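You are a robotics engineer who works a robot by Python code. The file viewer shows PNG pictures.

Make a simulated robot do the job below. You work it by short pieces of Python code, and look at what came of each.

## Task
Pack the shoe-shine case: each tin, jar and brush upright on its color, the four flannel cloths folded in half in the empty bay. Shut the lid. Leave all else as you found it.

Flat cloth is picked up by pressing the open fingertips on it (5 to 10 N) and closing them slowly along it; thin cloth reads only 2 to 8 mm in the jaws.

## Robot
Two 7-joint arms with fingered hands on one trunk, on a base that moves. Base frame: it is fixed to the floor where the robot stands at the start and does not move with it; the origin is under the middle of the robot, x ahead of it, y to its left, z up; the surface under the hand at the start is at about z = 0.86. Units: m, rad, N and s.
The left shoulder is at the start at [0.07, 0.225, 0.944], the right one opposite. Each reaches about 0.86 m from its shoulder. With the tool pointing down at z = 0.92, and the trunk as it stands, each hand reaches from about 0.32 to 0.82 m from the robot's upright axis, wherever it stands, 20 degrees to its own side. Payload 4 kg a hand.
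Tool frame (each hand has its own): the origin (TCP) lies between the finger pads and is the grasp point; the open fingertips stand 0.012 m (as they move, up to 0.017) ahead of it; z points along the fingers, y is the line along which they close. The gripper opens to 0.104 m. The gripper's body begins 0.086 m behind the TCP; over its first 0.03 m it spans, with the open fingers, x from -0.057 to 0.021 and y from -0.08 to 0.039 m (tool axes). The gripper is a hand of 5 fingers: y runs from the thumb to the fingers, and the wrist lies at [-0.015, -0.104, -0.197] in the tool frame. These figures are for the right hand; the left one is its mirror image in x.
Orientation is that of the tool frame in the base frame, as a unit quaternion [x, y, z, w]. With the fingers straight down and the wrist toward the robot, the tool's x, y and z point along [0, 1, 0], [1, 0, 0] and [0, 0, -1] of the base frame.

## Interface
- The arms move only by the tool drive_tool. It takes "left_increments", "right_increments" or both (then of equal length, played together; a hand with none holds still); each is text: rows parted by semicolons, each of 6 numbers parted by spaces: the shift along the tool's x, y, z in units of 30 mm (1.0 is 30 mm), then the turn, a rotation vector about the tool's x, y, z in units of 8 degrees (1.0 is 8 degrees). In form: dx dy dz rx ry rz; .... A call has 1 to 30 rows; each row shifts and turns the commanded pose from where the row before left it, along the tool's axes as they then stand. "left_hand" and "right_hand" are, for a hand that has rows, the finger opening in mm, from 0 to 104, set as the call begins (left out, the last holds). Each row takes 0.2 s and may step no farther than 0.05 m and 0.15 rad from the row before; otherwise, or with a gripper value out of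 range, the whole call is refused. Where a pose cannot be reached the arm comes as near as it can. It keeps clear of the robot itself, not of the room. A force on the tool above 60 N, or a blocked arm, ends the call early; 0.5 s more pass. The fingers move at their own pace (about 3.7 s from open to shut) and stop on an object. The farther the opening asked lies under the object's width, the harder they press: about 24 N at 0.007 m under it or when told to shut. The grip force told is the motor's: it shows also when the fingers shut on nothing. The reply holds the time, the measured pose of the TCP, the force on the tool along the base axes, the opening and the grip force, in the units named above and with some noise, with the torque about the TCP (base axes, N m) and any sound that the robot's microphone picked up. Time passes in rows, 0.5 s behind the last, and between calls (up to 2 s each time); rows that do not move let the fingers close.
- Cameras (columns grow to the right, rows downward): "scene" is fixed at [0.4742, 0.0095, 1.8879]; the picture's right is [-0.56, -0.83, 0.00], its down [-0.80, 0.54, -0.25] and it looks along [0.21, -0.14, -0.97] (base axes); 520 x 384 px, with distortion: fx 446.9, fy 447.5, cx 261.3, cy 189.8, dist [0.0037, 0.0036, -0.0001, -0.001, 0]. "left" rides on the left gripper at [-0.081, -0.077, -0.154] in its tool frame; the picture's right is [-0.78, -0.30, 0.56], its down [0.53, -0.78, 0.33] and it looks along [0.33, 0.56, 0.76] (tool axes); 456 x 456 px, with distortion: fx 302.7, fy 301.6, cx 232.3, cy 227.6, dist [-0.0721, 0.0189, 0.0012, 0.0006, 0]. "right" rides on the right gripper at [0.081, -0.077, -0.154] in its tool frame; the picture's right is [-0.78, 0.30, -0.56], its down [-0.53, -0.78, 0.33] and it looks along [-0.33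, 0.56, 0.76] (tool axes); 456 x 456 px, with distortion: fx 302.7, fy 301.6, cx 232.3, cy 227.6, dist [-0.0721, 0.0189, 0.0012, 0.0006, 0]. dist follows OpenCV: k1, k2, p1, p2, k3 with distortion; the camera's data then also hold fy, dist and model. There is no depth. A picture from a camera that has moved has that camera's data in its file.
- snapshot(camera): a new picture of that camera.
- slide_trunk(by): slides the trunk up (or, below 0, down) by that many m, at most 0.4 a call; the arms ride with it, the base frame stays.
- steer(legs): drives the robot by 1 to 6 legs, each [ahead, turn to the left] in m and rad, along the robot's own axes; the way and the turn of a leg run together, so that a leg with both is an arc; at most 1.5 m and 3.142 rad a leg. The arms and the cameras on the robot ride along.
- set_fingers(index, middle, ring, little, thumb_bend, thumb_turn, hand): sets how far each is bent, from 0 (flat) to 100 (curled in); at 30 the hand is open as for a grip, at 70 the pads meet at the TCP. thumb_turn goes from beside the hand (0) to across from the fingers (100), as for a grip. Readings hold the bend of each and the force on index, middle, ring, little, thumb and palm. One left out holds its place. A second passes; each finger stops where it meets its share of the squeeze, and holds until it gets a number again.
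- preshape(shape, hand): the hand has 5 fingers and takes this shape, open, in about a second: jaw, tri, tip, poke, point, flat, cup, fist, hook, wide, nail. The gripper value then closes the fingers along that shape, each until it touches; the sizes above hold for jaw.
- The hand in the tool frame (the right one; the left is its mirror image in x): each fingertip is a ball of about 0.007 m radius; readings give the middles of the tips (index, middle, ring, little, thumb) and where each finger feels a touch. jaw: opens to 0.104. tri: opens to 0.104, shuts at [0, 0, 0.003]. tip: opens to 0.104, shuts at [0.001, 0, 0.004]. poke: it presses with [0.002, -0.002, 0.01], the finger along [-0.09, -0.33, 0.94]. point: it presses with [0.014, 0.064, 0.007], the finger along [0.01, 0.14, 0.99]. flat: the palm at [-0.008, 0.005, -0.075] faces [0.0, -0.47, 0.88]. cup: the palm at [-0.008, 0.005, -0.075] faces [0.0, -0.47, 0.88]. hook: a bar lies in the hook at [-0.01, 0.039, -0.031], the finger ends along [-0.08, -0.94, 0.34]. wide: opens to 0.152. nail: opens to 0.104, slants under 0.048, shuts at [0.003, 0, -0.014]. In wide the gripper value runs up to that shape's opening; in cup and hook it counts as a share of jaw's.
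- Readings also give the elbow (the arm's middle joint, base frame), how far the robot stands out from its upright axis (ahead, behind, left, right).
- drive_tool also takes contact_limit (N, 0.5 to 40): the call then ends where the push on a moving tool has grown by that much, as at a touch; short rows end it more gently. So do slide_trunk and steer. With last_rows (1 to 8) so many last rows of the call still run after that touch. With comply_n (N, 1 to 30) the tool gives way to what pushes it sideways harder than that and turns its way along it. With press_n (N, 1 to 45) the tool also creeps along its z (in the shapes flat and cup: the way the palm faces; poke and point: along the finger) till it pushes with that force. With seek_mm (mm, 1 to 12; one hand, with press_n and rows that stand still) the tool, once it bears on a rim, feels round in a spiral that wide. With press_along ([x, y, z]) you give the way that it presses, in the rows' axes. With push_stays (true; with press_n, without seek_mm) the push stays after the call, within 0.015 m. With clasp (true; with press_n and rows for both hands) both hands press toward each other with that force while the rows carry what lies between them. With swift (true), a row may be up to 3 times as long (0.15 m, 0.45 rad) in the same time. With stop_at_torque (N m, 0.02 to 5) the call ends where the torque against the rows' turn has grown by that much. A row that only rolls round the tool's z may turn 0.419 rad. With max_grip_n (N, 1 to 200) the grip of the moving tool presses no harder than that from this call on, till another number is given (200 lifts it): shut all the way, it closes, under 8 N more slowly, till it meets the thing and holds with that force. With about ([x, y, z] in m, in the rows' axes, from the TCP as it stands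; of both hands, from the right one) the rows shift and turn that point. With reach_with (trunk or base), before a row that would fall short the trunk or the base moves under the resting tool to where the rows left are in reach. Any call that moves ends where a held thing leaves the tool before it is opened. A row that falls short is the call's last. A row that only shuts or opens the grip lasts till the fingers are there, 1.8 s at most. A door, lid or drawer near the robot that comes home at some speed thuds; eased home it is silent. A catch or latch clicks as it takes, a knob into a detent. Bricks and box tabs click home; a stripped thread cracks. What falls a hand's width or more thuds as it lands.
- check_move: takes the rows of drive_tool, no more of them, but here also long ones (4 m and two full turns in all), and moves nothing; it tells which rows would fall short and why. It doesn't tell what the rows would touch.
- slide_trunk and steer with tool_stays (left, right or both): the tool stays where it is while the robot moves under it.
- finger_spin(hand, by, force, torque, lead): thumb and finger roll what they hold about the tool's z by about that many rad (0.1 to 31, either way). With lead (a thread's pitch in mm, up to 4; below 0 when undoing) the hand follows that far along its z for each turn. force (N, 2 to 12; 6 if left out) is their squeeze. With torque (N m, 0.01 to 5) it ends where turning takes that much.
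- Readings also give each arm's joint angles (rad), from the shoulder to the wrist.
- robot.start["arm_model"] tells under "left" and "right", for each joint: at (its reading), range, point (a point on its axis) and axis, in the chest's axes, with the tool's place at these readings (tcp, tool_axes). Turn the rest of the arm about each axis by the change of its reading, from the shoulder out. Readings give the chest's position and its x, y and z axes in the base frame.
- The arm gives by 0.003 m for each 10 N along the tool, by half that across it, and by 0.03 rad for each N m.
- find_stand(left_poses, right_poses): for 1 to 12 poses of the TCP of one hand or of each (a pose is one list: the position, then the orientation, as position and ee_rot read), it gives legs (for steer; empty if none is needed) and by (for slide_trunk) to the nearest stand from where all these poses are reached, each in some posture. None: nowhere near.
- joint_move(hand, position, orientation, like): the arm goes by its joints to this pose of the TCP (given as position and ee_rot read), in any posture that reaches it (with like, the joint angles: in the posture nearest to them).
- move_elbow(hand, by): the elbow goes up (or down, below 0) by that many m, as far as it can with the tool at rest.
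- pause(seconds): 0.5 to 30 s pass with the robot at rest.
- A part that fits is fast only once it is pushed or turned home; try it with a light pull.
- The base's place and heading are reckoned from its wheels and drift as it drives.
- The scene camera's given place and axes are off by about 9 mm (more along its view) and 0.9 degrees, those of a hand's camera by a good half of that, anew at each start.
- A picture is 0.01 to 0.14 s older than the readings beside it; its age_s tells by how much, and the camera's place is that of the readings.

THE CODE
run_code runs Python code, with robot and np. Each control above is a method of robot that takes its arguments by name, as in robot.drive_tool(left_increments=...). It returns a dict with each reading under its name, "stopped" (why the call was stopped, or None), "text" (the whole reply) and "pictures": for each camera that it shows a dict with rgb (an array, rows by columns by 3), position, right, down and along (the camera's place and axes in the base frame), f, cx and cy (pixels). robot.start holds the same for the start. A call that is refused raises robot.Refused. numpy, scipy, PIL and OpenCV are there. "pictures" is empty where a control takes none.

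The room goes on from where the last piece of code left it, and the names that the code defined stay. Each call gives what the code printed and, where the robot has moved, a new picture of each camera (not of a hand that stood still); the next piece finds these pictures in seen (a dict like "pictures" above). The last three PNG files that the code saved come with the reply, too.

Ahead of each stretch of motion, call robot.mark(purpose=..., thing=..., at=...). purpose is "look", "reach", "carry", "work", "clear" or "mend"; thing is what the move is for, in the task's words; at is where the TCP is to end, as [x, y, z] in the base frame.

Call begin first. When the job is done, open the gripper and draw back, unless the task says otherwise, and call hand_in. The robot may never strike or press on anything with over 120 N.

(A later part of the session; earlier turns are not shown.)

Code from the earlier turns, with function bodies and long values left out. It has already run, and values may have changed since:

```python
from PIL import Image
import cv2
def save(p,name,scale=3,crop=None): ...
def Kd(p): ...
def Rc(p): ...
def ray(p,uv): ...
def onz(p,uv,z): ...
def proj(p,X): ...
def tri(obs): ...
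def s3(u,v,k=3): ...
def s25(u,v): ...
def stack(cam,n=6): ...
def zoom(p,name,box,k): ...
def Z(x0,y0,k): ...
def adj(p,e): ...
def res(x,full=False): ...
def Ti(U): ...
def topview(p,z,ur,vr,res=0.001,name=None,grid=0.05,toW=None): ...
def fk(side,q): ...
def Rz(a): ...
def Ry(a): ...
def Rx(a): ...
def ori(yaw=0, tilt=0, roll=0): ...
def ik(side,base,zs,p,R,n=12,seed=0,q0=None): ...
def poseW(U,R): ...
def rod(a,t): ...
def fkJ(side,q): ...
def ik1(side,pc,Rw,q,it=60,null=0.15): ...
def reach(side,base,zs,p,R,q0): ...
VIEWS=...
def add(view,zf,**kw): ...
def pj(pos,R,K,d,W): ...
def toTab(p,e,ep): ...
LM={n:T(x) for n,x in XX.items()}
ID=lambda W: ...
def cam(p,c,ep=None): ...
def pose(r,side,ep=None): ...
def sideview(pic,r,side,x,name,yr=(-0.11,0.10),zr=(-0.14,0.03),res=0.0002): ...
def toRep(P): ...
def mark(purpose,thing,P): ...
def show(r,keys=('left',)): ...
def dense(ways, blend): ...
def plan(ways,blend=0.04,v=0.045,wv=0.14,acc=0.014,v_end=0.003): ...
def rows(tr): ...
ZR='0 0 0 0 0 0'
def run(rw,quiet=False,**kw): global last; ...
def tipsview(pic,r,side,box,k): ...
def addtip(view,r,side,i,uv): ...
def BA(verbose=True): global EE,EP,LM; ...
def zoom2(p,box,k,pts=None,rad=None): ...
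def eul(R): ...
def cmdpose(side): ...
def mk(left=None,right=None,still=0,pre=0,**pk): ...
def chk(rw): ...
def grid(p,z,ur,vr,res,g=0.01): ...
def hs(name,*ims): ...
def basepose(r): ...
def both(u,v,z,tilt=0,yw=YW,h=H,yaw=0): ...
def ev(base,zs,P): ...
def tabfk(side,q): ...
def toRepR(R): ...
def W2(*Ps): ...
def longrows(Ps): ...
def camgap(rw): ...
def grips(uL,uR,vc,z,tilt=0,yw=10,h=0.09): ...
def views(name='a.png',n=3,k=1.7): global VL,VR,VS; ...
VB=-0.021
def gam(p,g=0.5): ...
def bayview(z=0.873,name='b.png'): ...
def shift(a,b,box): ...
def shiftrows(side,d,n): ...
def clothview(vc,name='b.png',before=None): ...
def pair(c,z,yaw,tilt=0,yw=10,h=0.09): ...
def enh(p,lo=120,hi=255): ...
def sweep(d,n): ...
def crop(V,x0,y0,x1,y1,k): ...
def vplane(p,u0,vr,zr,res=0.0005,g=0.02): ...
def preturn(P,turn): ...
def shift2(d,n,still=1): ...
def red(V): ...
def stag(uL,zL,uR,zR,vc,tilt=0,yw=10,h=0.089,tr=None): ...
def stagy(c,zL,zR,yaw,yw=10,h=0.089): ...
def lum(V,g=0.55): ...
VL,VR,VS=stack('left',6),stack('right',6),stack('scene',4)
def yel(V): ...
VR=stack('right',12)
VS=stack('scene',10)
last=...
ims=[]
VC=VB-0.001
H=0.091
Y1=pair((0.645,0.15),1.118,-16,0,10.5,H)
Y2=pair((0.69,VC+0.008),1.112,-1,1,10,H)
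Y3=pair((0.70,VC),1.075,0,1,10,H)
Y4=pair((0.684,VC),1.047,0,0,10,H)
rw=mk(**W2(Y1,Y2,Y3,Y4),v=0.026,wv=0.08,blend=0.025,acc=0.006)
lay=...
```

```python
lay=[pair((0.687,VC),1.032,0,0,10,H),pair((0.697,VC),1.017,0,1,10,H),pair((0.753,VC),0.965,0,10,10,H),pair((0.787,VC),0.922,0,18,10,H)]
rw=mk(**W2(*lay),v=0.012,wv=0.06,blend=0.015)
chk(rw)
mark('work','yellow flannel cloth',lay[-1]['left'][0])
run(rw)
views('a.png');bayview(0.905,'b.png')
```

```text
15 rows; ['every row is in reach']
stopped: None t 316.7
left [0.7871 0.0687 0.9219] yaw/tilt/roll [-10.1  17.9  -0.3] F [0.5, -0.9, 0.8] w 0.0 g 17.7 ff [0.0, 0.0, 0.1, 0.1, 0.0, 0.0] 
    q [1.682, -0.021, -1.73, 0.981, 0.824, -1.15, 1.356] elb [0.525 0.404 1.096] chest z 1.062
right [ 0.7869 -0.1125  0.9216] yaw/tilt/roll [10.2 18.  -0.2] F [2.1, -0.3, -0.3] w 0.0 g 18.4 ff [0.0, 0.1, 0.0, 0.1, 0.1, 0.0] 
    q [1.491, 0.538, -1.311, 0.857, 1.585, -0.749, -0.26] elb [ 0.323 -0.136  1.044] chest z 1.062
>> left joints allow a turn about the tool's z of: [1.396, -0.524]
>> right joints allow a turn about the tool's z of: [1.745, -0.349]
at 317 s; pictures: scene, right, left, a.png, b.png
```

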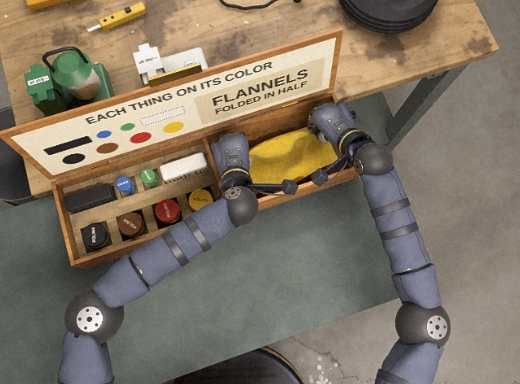

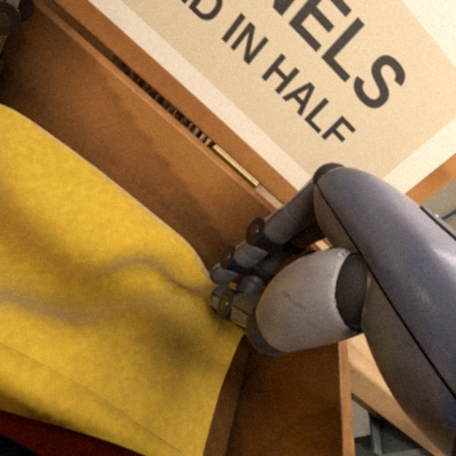

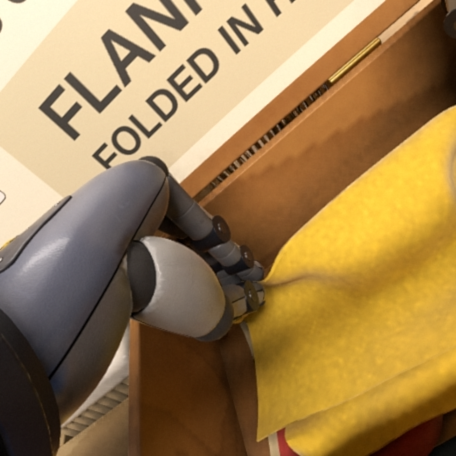

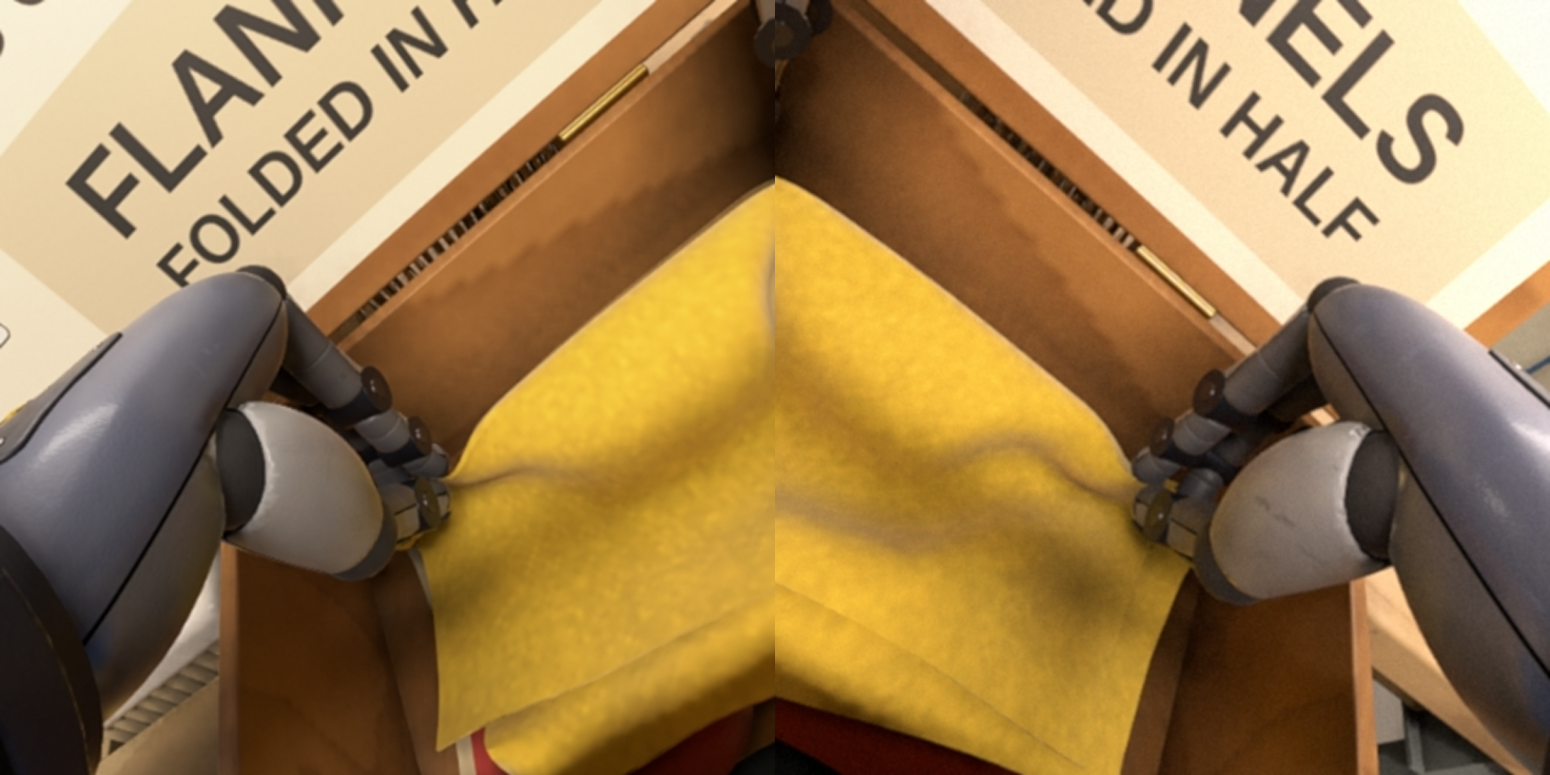

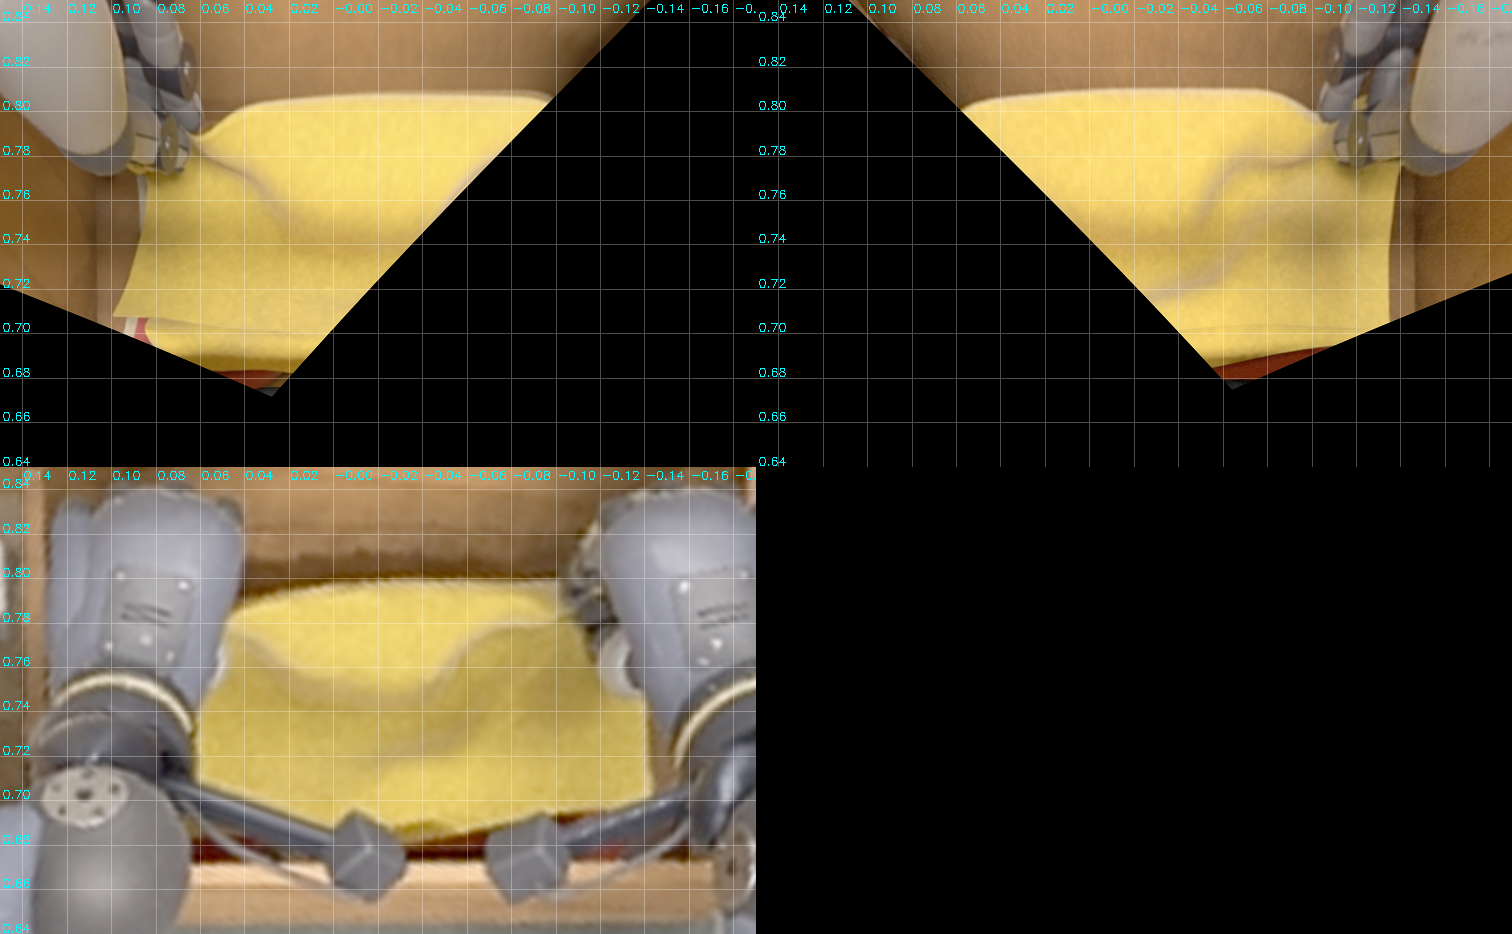

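```python
A=pair((0.783,VC),0.922,0,18,10,H);B=pair((0.78,VC),0.956,0,16,10,H)
mark('clear','yellow flannel cloth',B['left'][0])
rw=mk(**W2(A),v=0.002);rw={s:x+[ZR]*(4-len(x)) for s,x in rw.items()}
run(rw,quiet=True,left_hand=20,right_hand=20)
rw=mk(**W2(B),v=0.01)
run(rw)
views('a.png');bayview(0.905,'b.png')
```

```text
stopped: None t 319.8
left [0.7802 0.0686 0.9556] yaw/tilt/roll [-9.9 16.1  0. ] F [1.5, 0.2, -0.8] w 0.0218 g 0.0 ff [0.0, 0.0, 0.0, 0.0, 0.1, 0.0] 
    q [1.728, -0.03, -1.674, 0.962, 0.888, -1.21, 1.279] elb [0.523 0.402 1.112] chest z 1.0619
right [ 0.7801 -0.113   0.9553] yaw/tilt/roll [10.1 16.1  0.4] F [1.8, 0.1, -1.8] w 0.0223 g 0.0 ff [0.1, 0.0, 0.0, 0.1, 0.1, 0.0] 
    q [1.553, 0.532, -1.299, 0.846, 1.581, -0.848, -0.237] elb [ 0.325 -0.135  1.062] chest z 1.0619
>> left joints allow a turn about the tool's z of: [1.396, -0.524]
>> right joints allow a turn about the tool's z of: [1.745, -0.349]
at 320 s; pictures: scene, right, left, a.png, b.png
```

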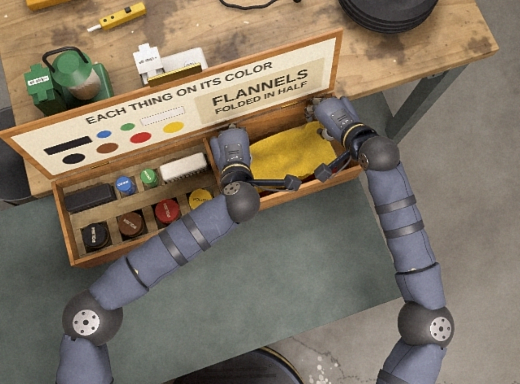

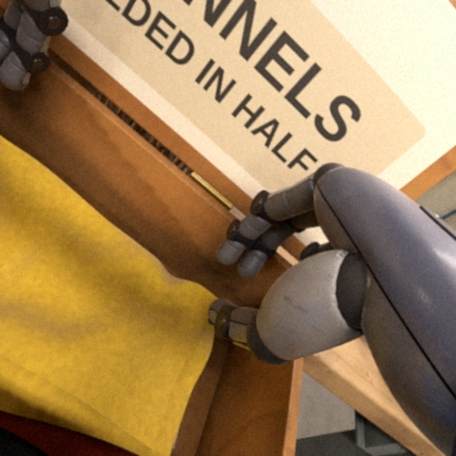

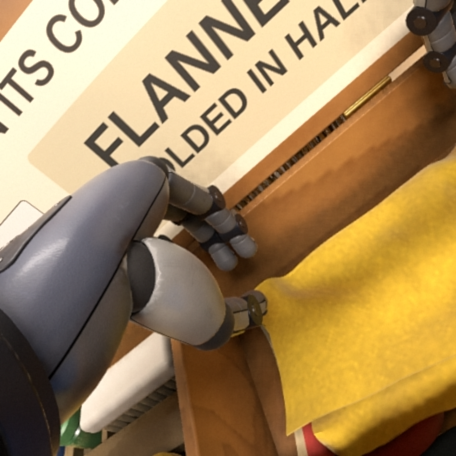

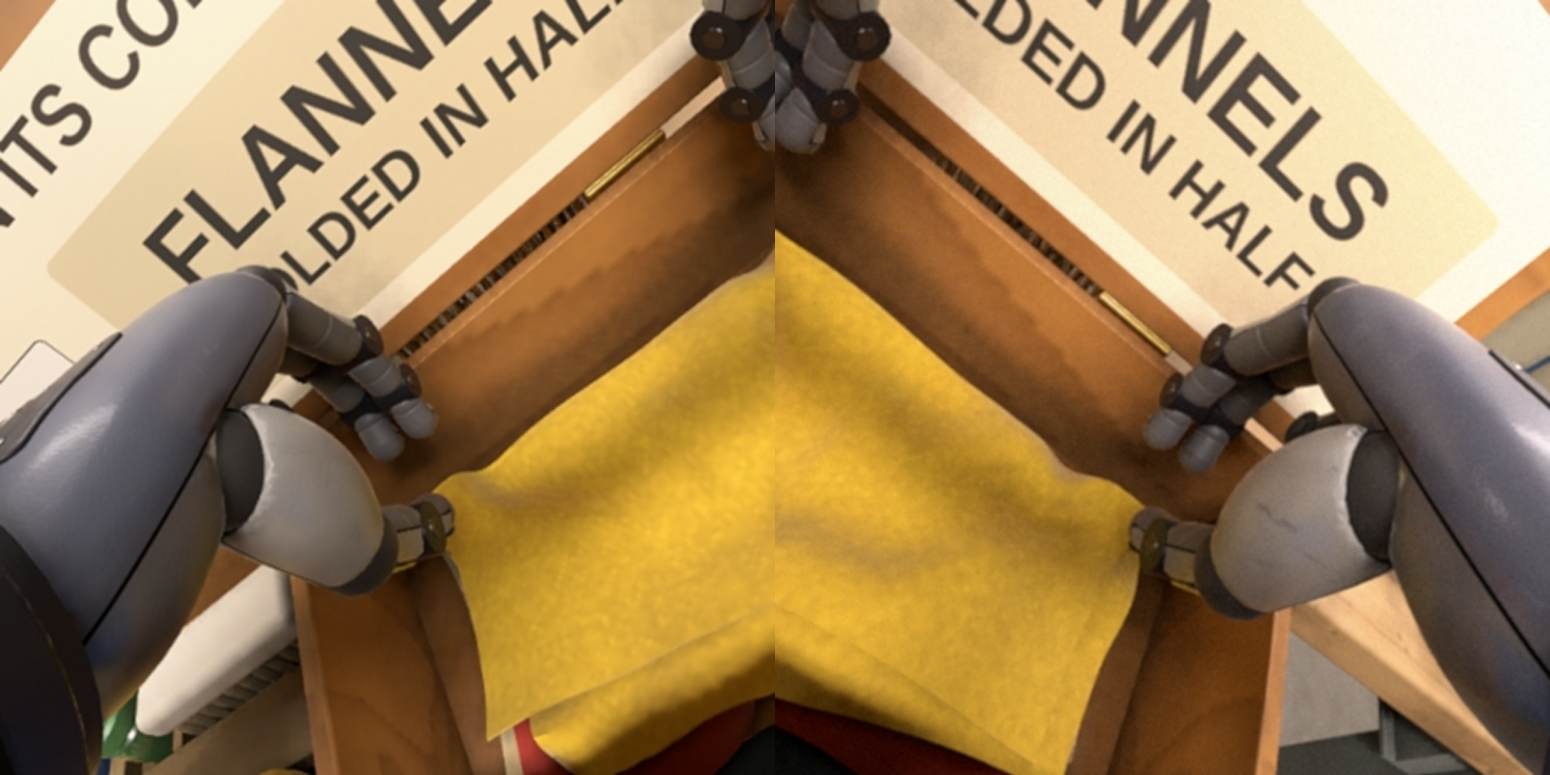

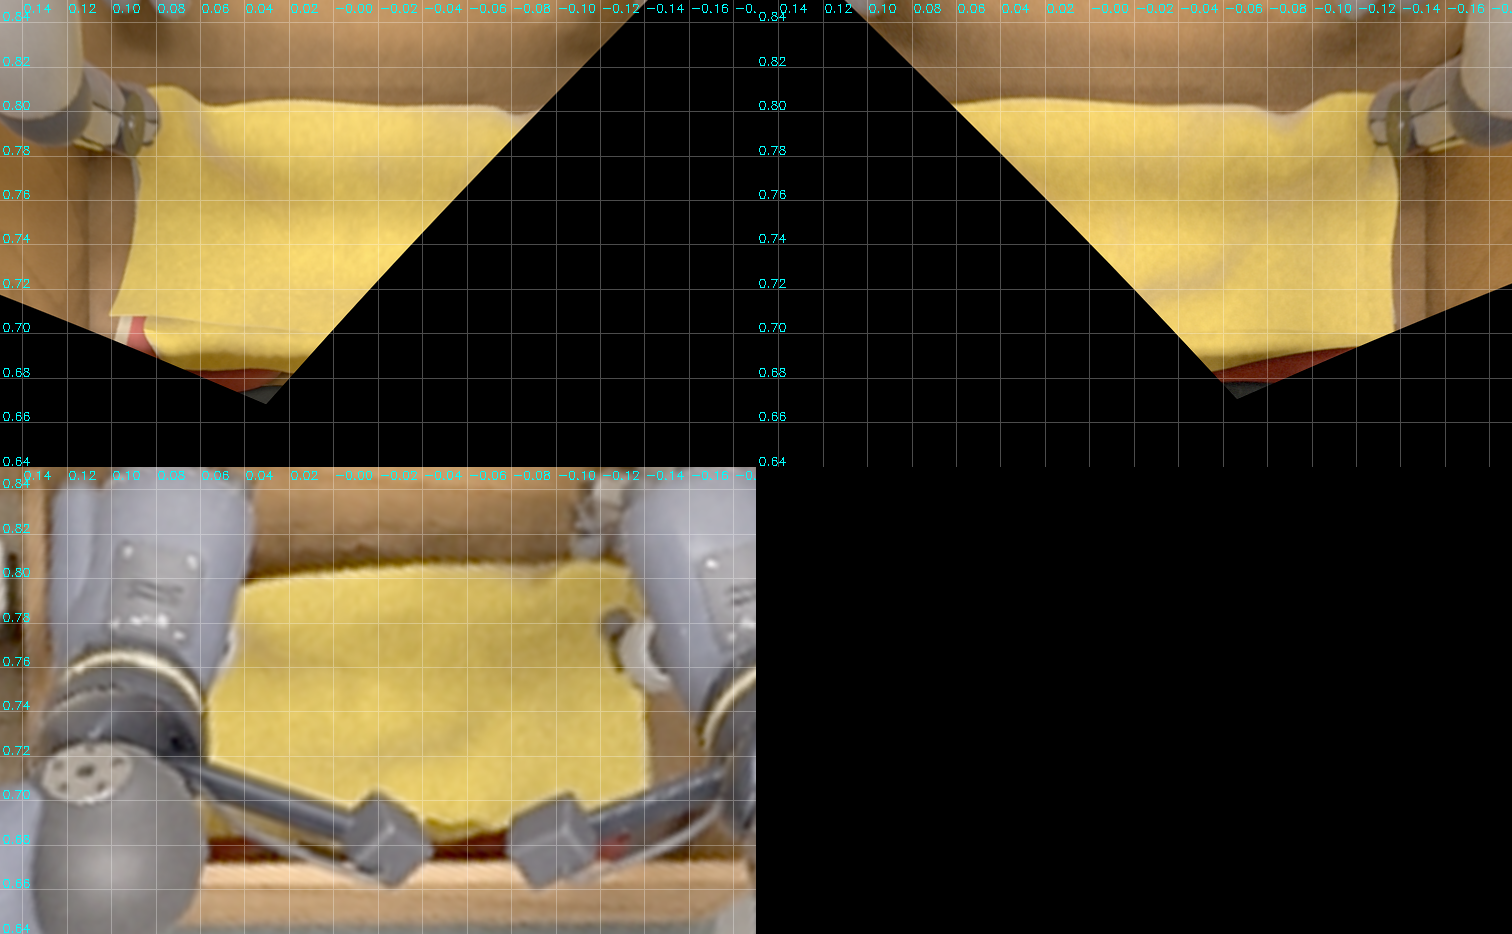

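```python
for k,v in LM.items(): print(k,np.round(v,4),end='; ')
print();print(list(VIEWS))
VS=stack('scene',12)
zoom(VS,'a.png',(120,30,240,110),10)
CS=cam(VS,'s',0)
ims=[]
for n,(p,c,e) in VIEWS.items():
    if c=='s': continue
    C=cam(p,c,e);X=np.array([0.88,0.145,1.155]);Xc=(X-C['position'])@Rc(C)
    uv=proj(C,X)[0]
    if Xc[2]>0 and abs(Xc[0]/Xc[2])<0.9 and abs(Xc[1]/Xc[2])<0.9: print(n,uv.round(),C['position'].round(3))
```

```text
FLt [0.6499 0.4784 0.949 ]; BLt [0.8391 0.4781 0.949 ]; FLb [0.6497 0.4774 0.8598]; redBR [0.6264 0.3642 0.8606]; crBL [0.6307 0.3483 0.8607]; crFL [0.3776 0.3507 0.8607]; redFR [0.3739 0.3752 0.8607]; cardBL [0.8467 0.4653 0.9656]; pkBL [0.7292 0.4528 0.9156]; pkBR [0.7286 0.3949 0.9157]; pbBL [0.7291 0.3724 0.9156]; pbBR [0.7291 0.315  0.9156]; prBL [0.729  0.2928 0.9158]; prBR [0.7289 0.2348 0.9156]; pyBL [0.729  0.2125 0.9158]; pyBR [0.7289 0.1548 0.9153]; kBL [0.8029 0.4607 0.9058]; kBR [0.803  0.3632 0.9057]; wBL [0.8045 0.245  0.9061]; wBR [0.8032 0.147  0.9058]; FRt [ 0.6501 -0.18    0.9492]; FRb [ 0.6514 -0.1806  0.8598]; divB [0.8295 0.134  0.9489]; divFR [0.6595 0.1294 0.9488]; crBR [0.6309 0.0982 0.8606]; blBL [0.634  0.0749 0.8608]; blBR [ 0.6273 -0.1748  0.8607]; beigeBL [0.8472 0.1292 0.9821]; beigeTR [ 0.8633 -0.1459  1.0773]; cardTR [ 0.8697 -0.165   1.1278]; cardTL [0.8732 0.4639 1.1263]; Lk [0.8504 0.4028 1.0052]; Lb [0.8512 0.3318 1.0045]; Lr [0.8511 0.2601 1.0045]; Ly [0.8516 0.1888 1.0042]; Lbl [0.8589 0.3198 1.0535]; Lg [0.8587 0.2718 1.0534]; lidTR [ 0.8761 -0.1788  1.1414]; Dk [0.7006 0.4239 0.9059]; Db [0.701  0.3442 0.9059]; Dr [0.7005 0.2639 0.9059]; Dy [0.7011 0.1836 0.9058]; Dbl [0.7868 0.3314 0.9058]; Dg [0.7874 0.2771 0.9058]; redBL [0.6335 0.6149 0.8607]; yBR [0.6264 0.6348 0.8607]; Tr [0.677  0.6724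 0.8783]; Tb [0.677  0.5217 0.8789]; Tk [0.7819 0.6746 0.8761]; blFR [ 0.3741 -0.1643  0.8607]; cardBR [ 0.8441 -0.1658  0.9694]; BRt [ 0.8389 -0.1794  0.9487]; Ty [0.7312 0.595  0.8778]; yFL [0.38   0.8954 0.8607]; yFR [0.3719 0.6445 0.8607]; redFL [0.3811 0.6251 0.8606]; tFL [0.3628 0.901  0.8598]; Jbl [0.7948 0.7345 0.9012]; tBL [0.844  0.9034 0.8598]; 
['s', 'l', 'r', 'l1', 'r1', 'l2', 'r2', 'l3', 'l5', 'l4']
l2 [325.  96.] [0.559 0.305 1.502]
at 320 s; pictures: a.png
```

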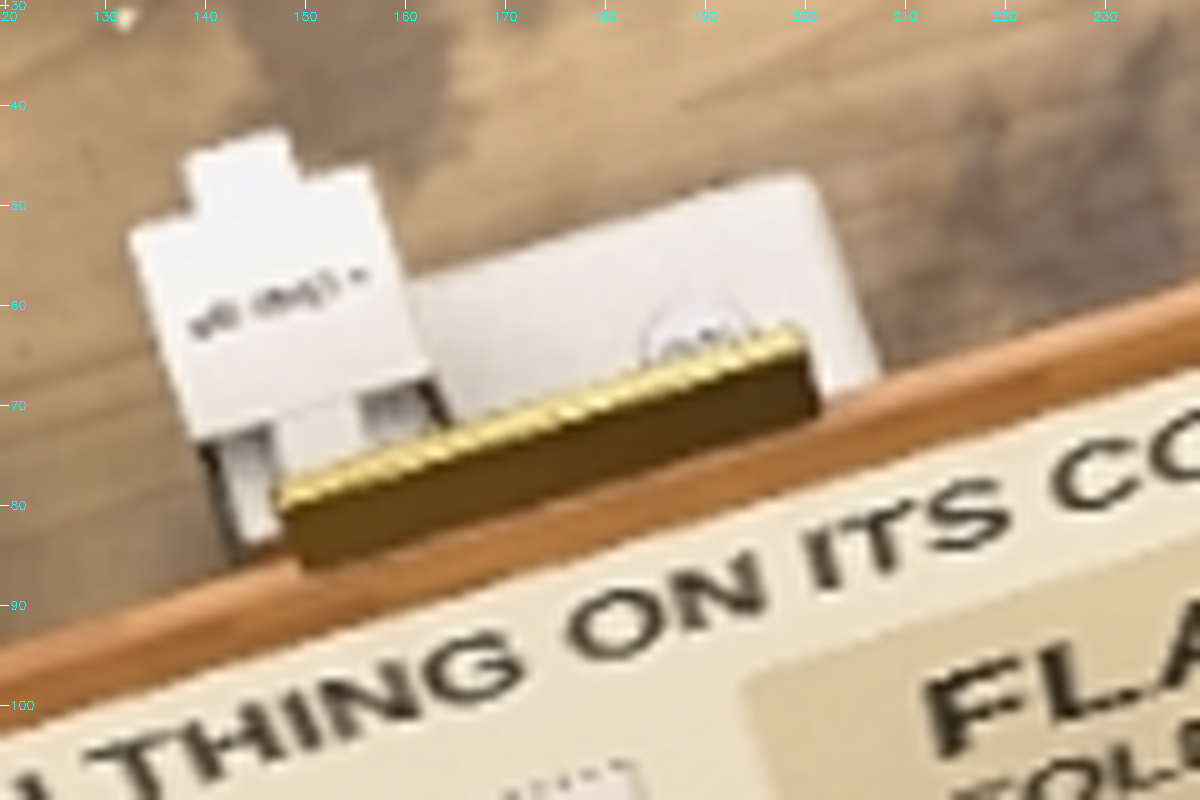

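```python
p,c,e=VIEWS['l2'];zoom(p,'a.png',(280,55,380,145),10)
C2_=cam(p,c,e)
def onplane(C,uv,P0,n):
    o,v=ray(C,uv);return o+v*((np.array(P0)-o)@n)/(v@n)
th=np.radians(99.3);dv=np.array([-np.cos(th),0,np.sin(th)]);nv=np.array([np.sin(th),0,np.cos(th)])
P0=np.array([0.8587,0.15,1.0474])
for off in (0,0.004,0.008):
    print(off,[onplane(CS,uv,P0+off*nv,nv).round(4) for uv in ((147.3,80.3),(199.7,64.2),(149.6,86.8),(201.7,71.0))])
print('lid edge',[onplane(CS,uv,P0,nv).round(4) for uv in ((160,87),(210,71.5))])
```

```text
0 [array([0.8783, 0.1975, 1.1671]), array([0.8785, 0.1007, 1.1683]), array([0.8753, 0.1986, 1.1488]), array([0.8754, 0.1004, 1.1493])]
0.004 [array([0.8815, 0.198 , 1.1617]), array([0.8817, 0.1005, 1.1629]), array([0.8785, 0.1991, 1.1433]), array([0.8785, 0.1002, 1.1438])]
0.008 [array([0.8846, 0.1985, 1.1563]), array([0.8848, 0.1002, 1.1575]), array([0.8816, 0.1996, 1.1378]), array([0.8817, 0.0999, 1.1383])]
lid edge [array([0.8739, 0.1815, 1.1401]), array([0.8741, 0.0859, 1.1414])]
at 320 s; pictures: a.png
```

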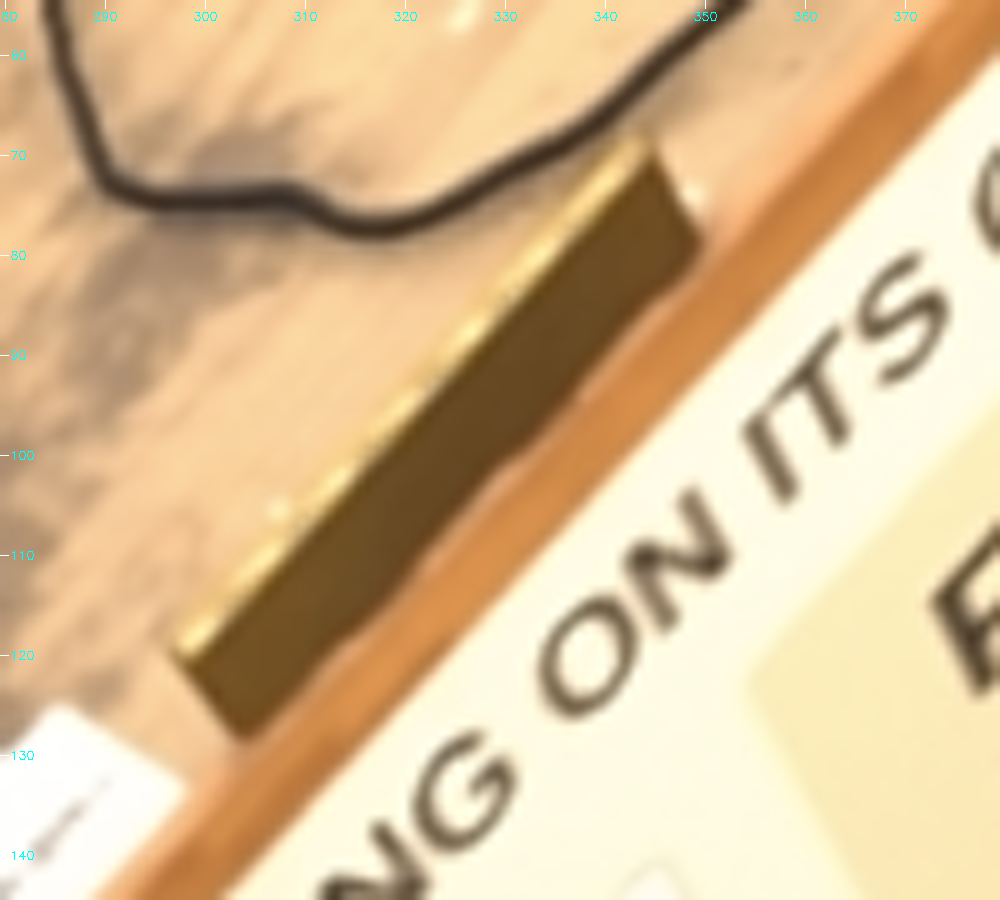

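```python
HG=np.array([0.8425,0.951])
def tabpt(th,r=0.2045,off=0.0055,v=0.15):
    t=np.radians(th);d=np.array([-np.cos(t),np.sin(t)]);n=np.array([np.sin(t),np.cos(t)]);q=HG+r*d+off*n
    return np.array([q[0],v,q[1]])
print(tabpt(99.3),tabpt(0))
def tiltf(th,t0=15,t1=62): return t0+(t1-t0)*(99.3-th)/99.3
b0=basepose(last)
qn={s:np.array(last[s+'_joint angles']) for s in ('left','right')}
for s,yaw,vv in (('right',0,0.14),('left',-10,0.165),('left',0,0.165)):
    for zs in (1.062,1.16,1.22,1.28):
        q=qn[s].copy();o=[]
        seq=[(tabpt(99.3,0.25,v=vv),ori(yaw,15))]+[(tabpt(t,v=vv),ori(yaw,tiltf(t))) for t in (99.3,80,60,40,20,0)]
        for p,R in seq:
            e,mg,j,el,q=reach(s,b0,zs,p,R,q);o.append('e%.3f m%.2f j%d z%.2f'%(e,mg,j,el[2]))
        print(s,yaw,zs,' | '.join(o))
```

```text
[0.881  0.15   1.1519] [0.638  0.15   0.9565]
right 0 1.062 e0.247 m0.02 j4 z1.19 | e0.107 m0.17 j2 z1.18 | e0.000 m0.50 j2 z1.17 | e0.000 m0.77 j2 z1.14 | e0.000 m0.61 j4 z1.08 | e0.000 m0.39 j4 z0.98 | e0.000 m0.38 j4 z0.88
right 0 1.16 e0.170 m0.02 j4 z1.26 | e0.100 m0.02 j4 z1.24 | e0.064 m0.02 j4 z1.26 | e0.151 m0.02 j4 z1.25 | e0.230 m0.02 j4 z1.23 | e0.276 m0.02 j4 z1.05 | e0.226 m0.02 j4 z0.96
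right 0 1.22 e0.113 m0.02 j4 z1.29 | e0.008 m0.16 j2 z1.26 | e0.000 m0.61 j2 z1.24 | e0.000 m0.82 j2 z1.18 | e0.000 m0.58 j4 z1.10 | e0.000 m0.52 j4 z1.01 | e0.000 m0.68 j4 z0.95
right 0 1.28 e0.014 m0.17 j2 z1.32 | e0.002 m0.09 j4 z1.30 | e0.000 m0.62 j2 z1.26 | e0.000 m0.81 j2 z1.19 | e0.000 m0.64 j4 z1.11 | e0.000 m0.63 j4 z1.04 | e0.000 m0.81 j2 z0.99
left -10 1.062 e0.202 m0.02 j4 z1.21 | e0.017 m0.17 j4 z1.19 | e0.000 m0.58 j2 z1.18 | e0.000 m0.55 j6 z1.17 | e0.000 m0.38 j6 z1.15 | e0.000 m0.18 j6 z1.05 | e0.000 m0.52 j6 z0.83
left -10 1.16 e0.003 m0.09 j4 z1.26 | e0.000 m0.41 j2 z1.23 | e0.000 m0.66 j2 z1.21 | e0.000 m0.52 j6 z1.20 | e0.000 m0.32 j6 z1.13 | e0.000 m0.43 j6 z0.95 | e0.000 m0.56 j2 z0.87
left -10 1.22 e0.000 m0.40 j2 z1.28 | e0.000 m0.48 j2 z1.25 | e0.000 m0.68 j2 z1.23 | e0.000 m0.51 j6 z1.20 | e0.000 m0.37 j6 z1.10 | e0.000 m0.59 j2 z0.96 | e0.000 m0.55 j2 z0.92
left -10 1.28 e0.000 m0.47 j2 z1.31 | e0.000 m0.51 j2 z1.27 | e0.000 m0.69 j2 z1.25 | e0.000 m0.54 j6 z1.19 | e0.000 m0.50 j6 z1.08 | e0.000 m0.58 j2 z1.00 | e0.000 m0.54 j2 z0.97
left 0 1.062 e0.199 m0.02 j4 z1.20 | e0.079 m0.02 j4 z1.19 | e0.043 m0.02 j4 z1.19 | e0.115 m0.02 j4 z1.19 | e0.196 m0.02 j4 z1.18 | e0.267 m0.02 j4 z1.14 | e0.256 m0.02 j4 z0.90
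left 0 1.16 e0.067 m0.02 j4 z1.26 | e0.004 m0.02 j4 z1.24 | e0.069 m0.02 j4 z1.25 | e0.143 m0.02 j4 z1.24 | e0.220 m0.02 j4 z1.21 | e0.257 m0.02 j4 z1.01 | e0.205 m0.02 j4 z0.96
left 0 1.22 e0.000 m0.27 j2 z1.29 | e0.000 m0.39 j2 z1.26 | e0.000 m0.57 j6 z1.24 | e0.000 m0.37 j6 z1.22 | e0.000 m0.18 j6 z1.12 | e0.000 m0.44 j2 z0.95 | e0.000 m0.42 j2 z0.92
left 0 1.28 e0.000 m0.37 j2 z1.31 | e0.000 m0.42 j2 z1.28 | e0.000 m0.59 j6 z1.26 | e0.000 m0.37 j6 z1.21 | e0.000 m0.35 j6 z1.07 | e0.000 m0.43 j2 z0.99 | e0.000 m0.41 j2 z0.97
at 320 s; pictures: none, as the robot has not moved
```

```python
mark('clear','yellow flannel cloth',[0.78,0.069,1.166])
last=robot.slide_trunk(by=0.21)
show(last,('left','right'))
views('a.png');bayview(0.905,'b.png')
VT=0.158
La=(tabpt(99.3,0.248,0.0055,VT),ori(-8,14))
Lw=[(np.array([0.815,0.11,1.198]),ori(-9,15)),La]
Rw=[(np.array([0.66,-0.125,1.17]),ori(18,10)),(np.array([0.54,-0.12,1.15]),ori(28,10))]
rw=mk(left=Lw,right=Rw,v=0.03,wv=0.1,blend=0.03)
chk(rw);print(camgap(rw),La[0])
```

```text
stopped: None t 322.8
left [0.78   0.0689 1.1649] yaw/tilt/roll [-9.9 16.1  0. ] F [0.6, 0.7, -1.1] w 0.0218 g 0.0 ff [0.0, 0.1, 0.0, 0.0, 0.0, 0.1] 
    q [1.738, -0.028, -1.695, 0.967, 0.904, -1.201, 1.29] elb [0.523 0.403 1.324] chest z 1.2721
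right [ 0.7803 -0.113   1.1649] yaw/tilt/roll [10.1 16.1  0.4] F [1.4, 0.5, -1.5] w 0.0223 g 0.0 ff [0.0, 0.0, 0.0, 0.1, 0.0, 0.0] 
    q [1.566, 0.536, -1.332, 0.846, 1.606, -0.836, -0.237] elb [ 0.324 -0.136  1.275] chest z 1.2721
11 rows; ['every row is in reach']
0.067 [0.888  0.158  1.1949]
at 323 s; pictures: scene, right, left, a.png, b.png
```

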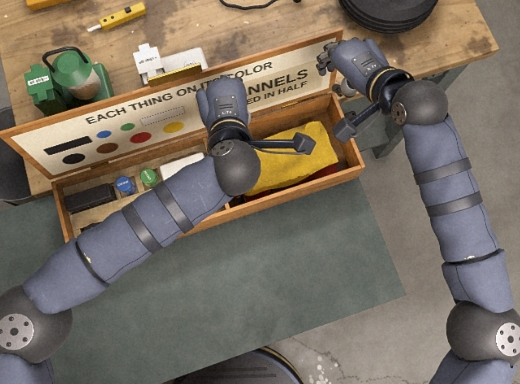

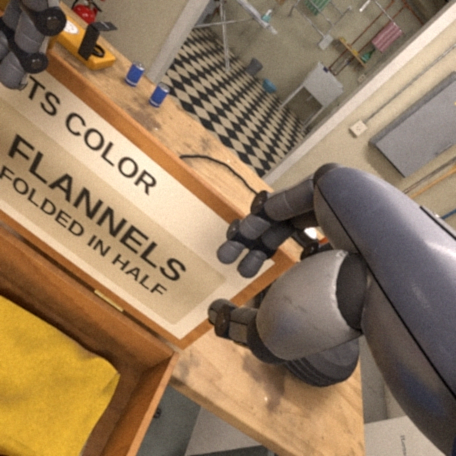

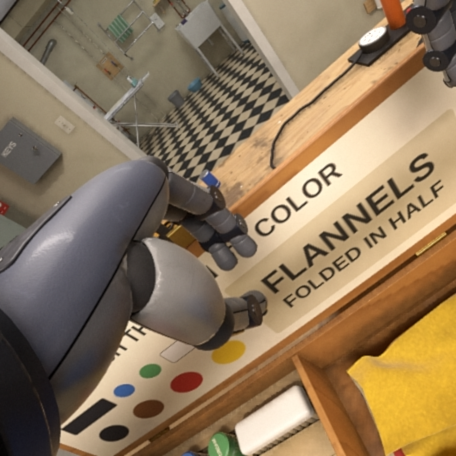

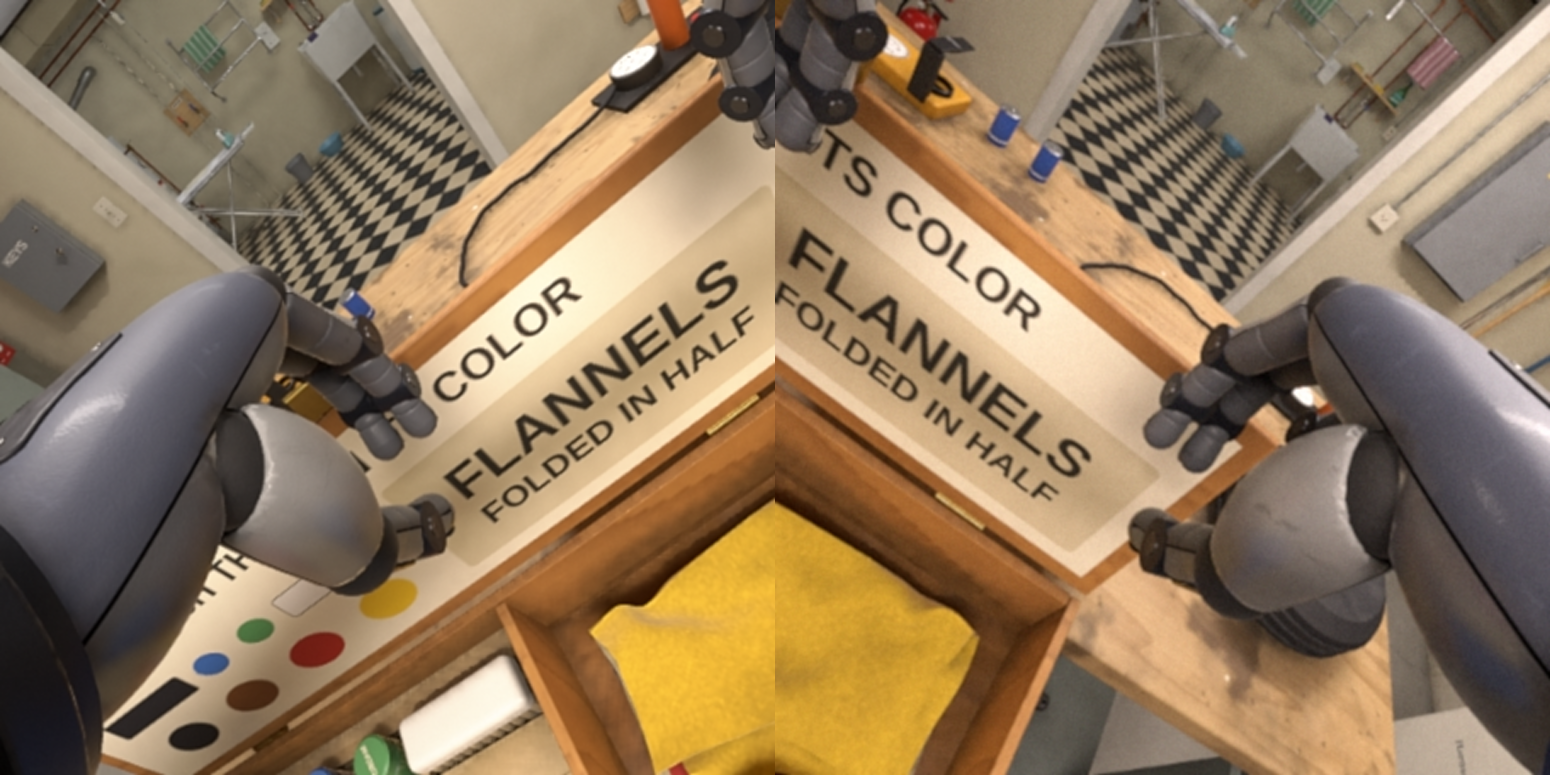

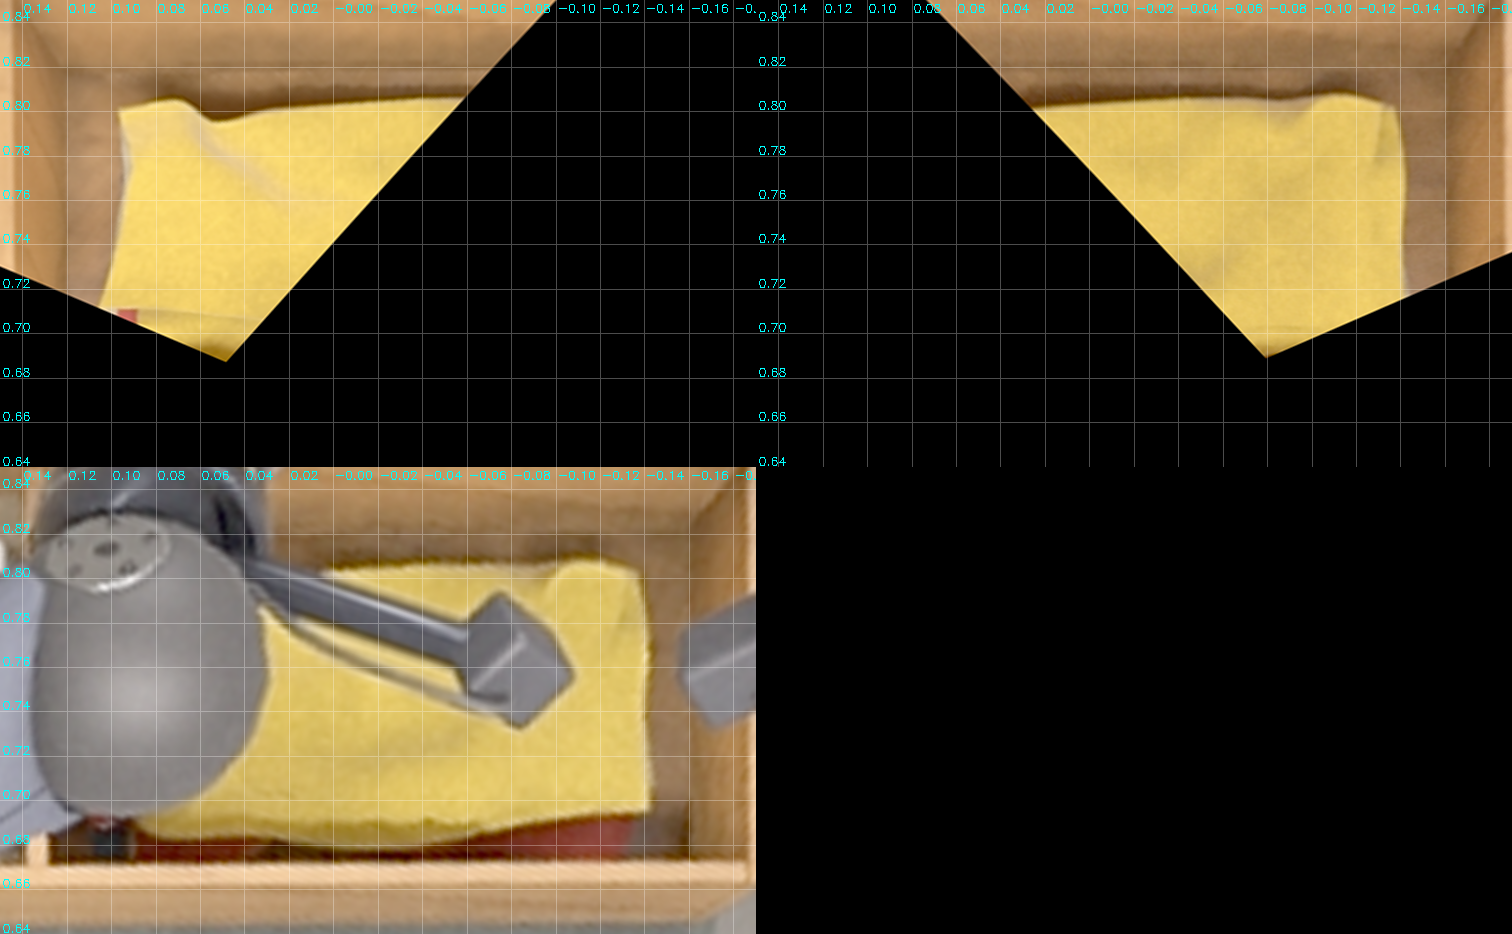

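```python
mark('reach','lid',La[0])
run(rw,left_hand=26)
views('a.png')
CL,CR,CS=cam(VL,'l'),cam(VR,'r'),cam(VS,'s',0)
def overlay(V,C,pts,box,k):
    im=np.ascontiguousarray(crop(V,*box,k))
    uv=(proj(C,pts)-box[:2]+0.5)*k
    for a in uv: cv2.circle(im,(int(a[0]),int(a[1])),3,(0,255,0),-1)
    return im
pts=np.array([tabpt(99.3,r,off,v) for r in (0.194,0.214) for off in (0.003,0.008) for v in (0.10,0.15,0.199)])
hs('b.png',overlay(VL,CL,pts,np.array([170,170,370,370]),4),overlay(VR,CR,pts,np.array([0,0,200,200]),4))
print(proj(CR,pts[0]))
```

```text
stopped: None t 325.9
left [0.8878 0.158  1.195 ] yaw/tilt/roll [-7.8 14.1 -0.1] F [1.5, -1.2, 0.2] w 0.0269 g 0.0 ff [0.0, 0.0, 0.0, 0.1, 0.0, 0.0] 
    q [1.719, 0.017, -1.581, 0.585, 1.016, -1.045, 0.874] elb [0.529 0.416 1.322] chest z 1.2733
right [ 0.5404 -0.1197  1.1496] yaw/tilt/roll [28.1 10.1 -0.1] F [3.2, 0.5, -1.7] w 0.0223 g 0.0 ff [0.0, 0.0, 0.0, 0.0, 0.1, 0.1] 
    q [1.426, 1.218, -1.229, 1.71, 1.815, -1.002, -0.361] elb [ 0.124 -0.232  1.261] chest z 1.2733
>> left joints allow a turn about the tool's z of: [0.698, -0.349]
>> right joints allow a turn about the tool's z of: [3.316, -2.618]
[[260.7292  51.916 ]]
at 326 s; pictures: scene, right, left, a.png, b.png
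```

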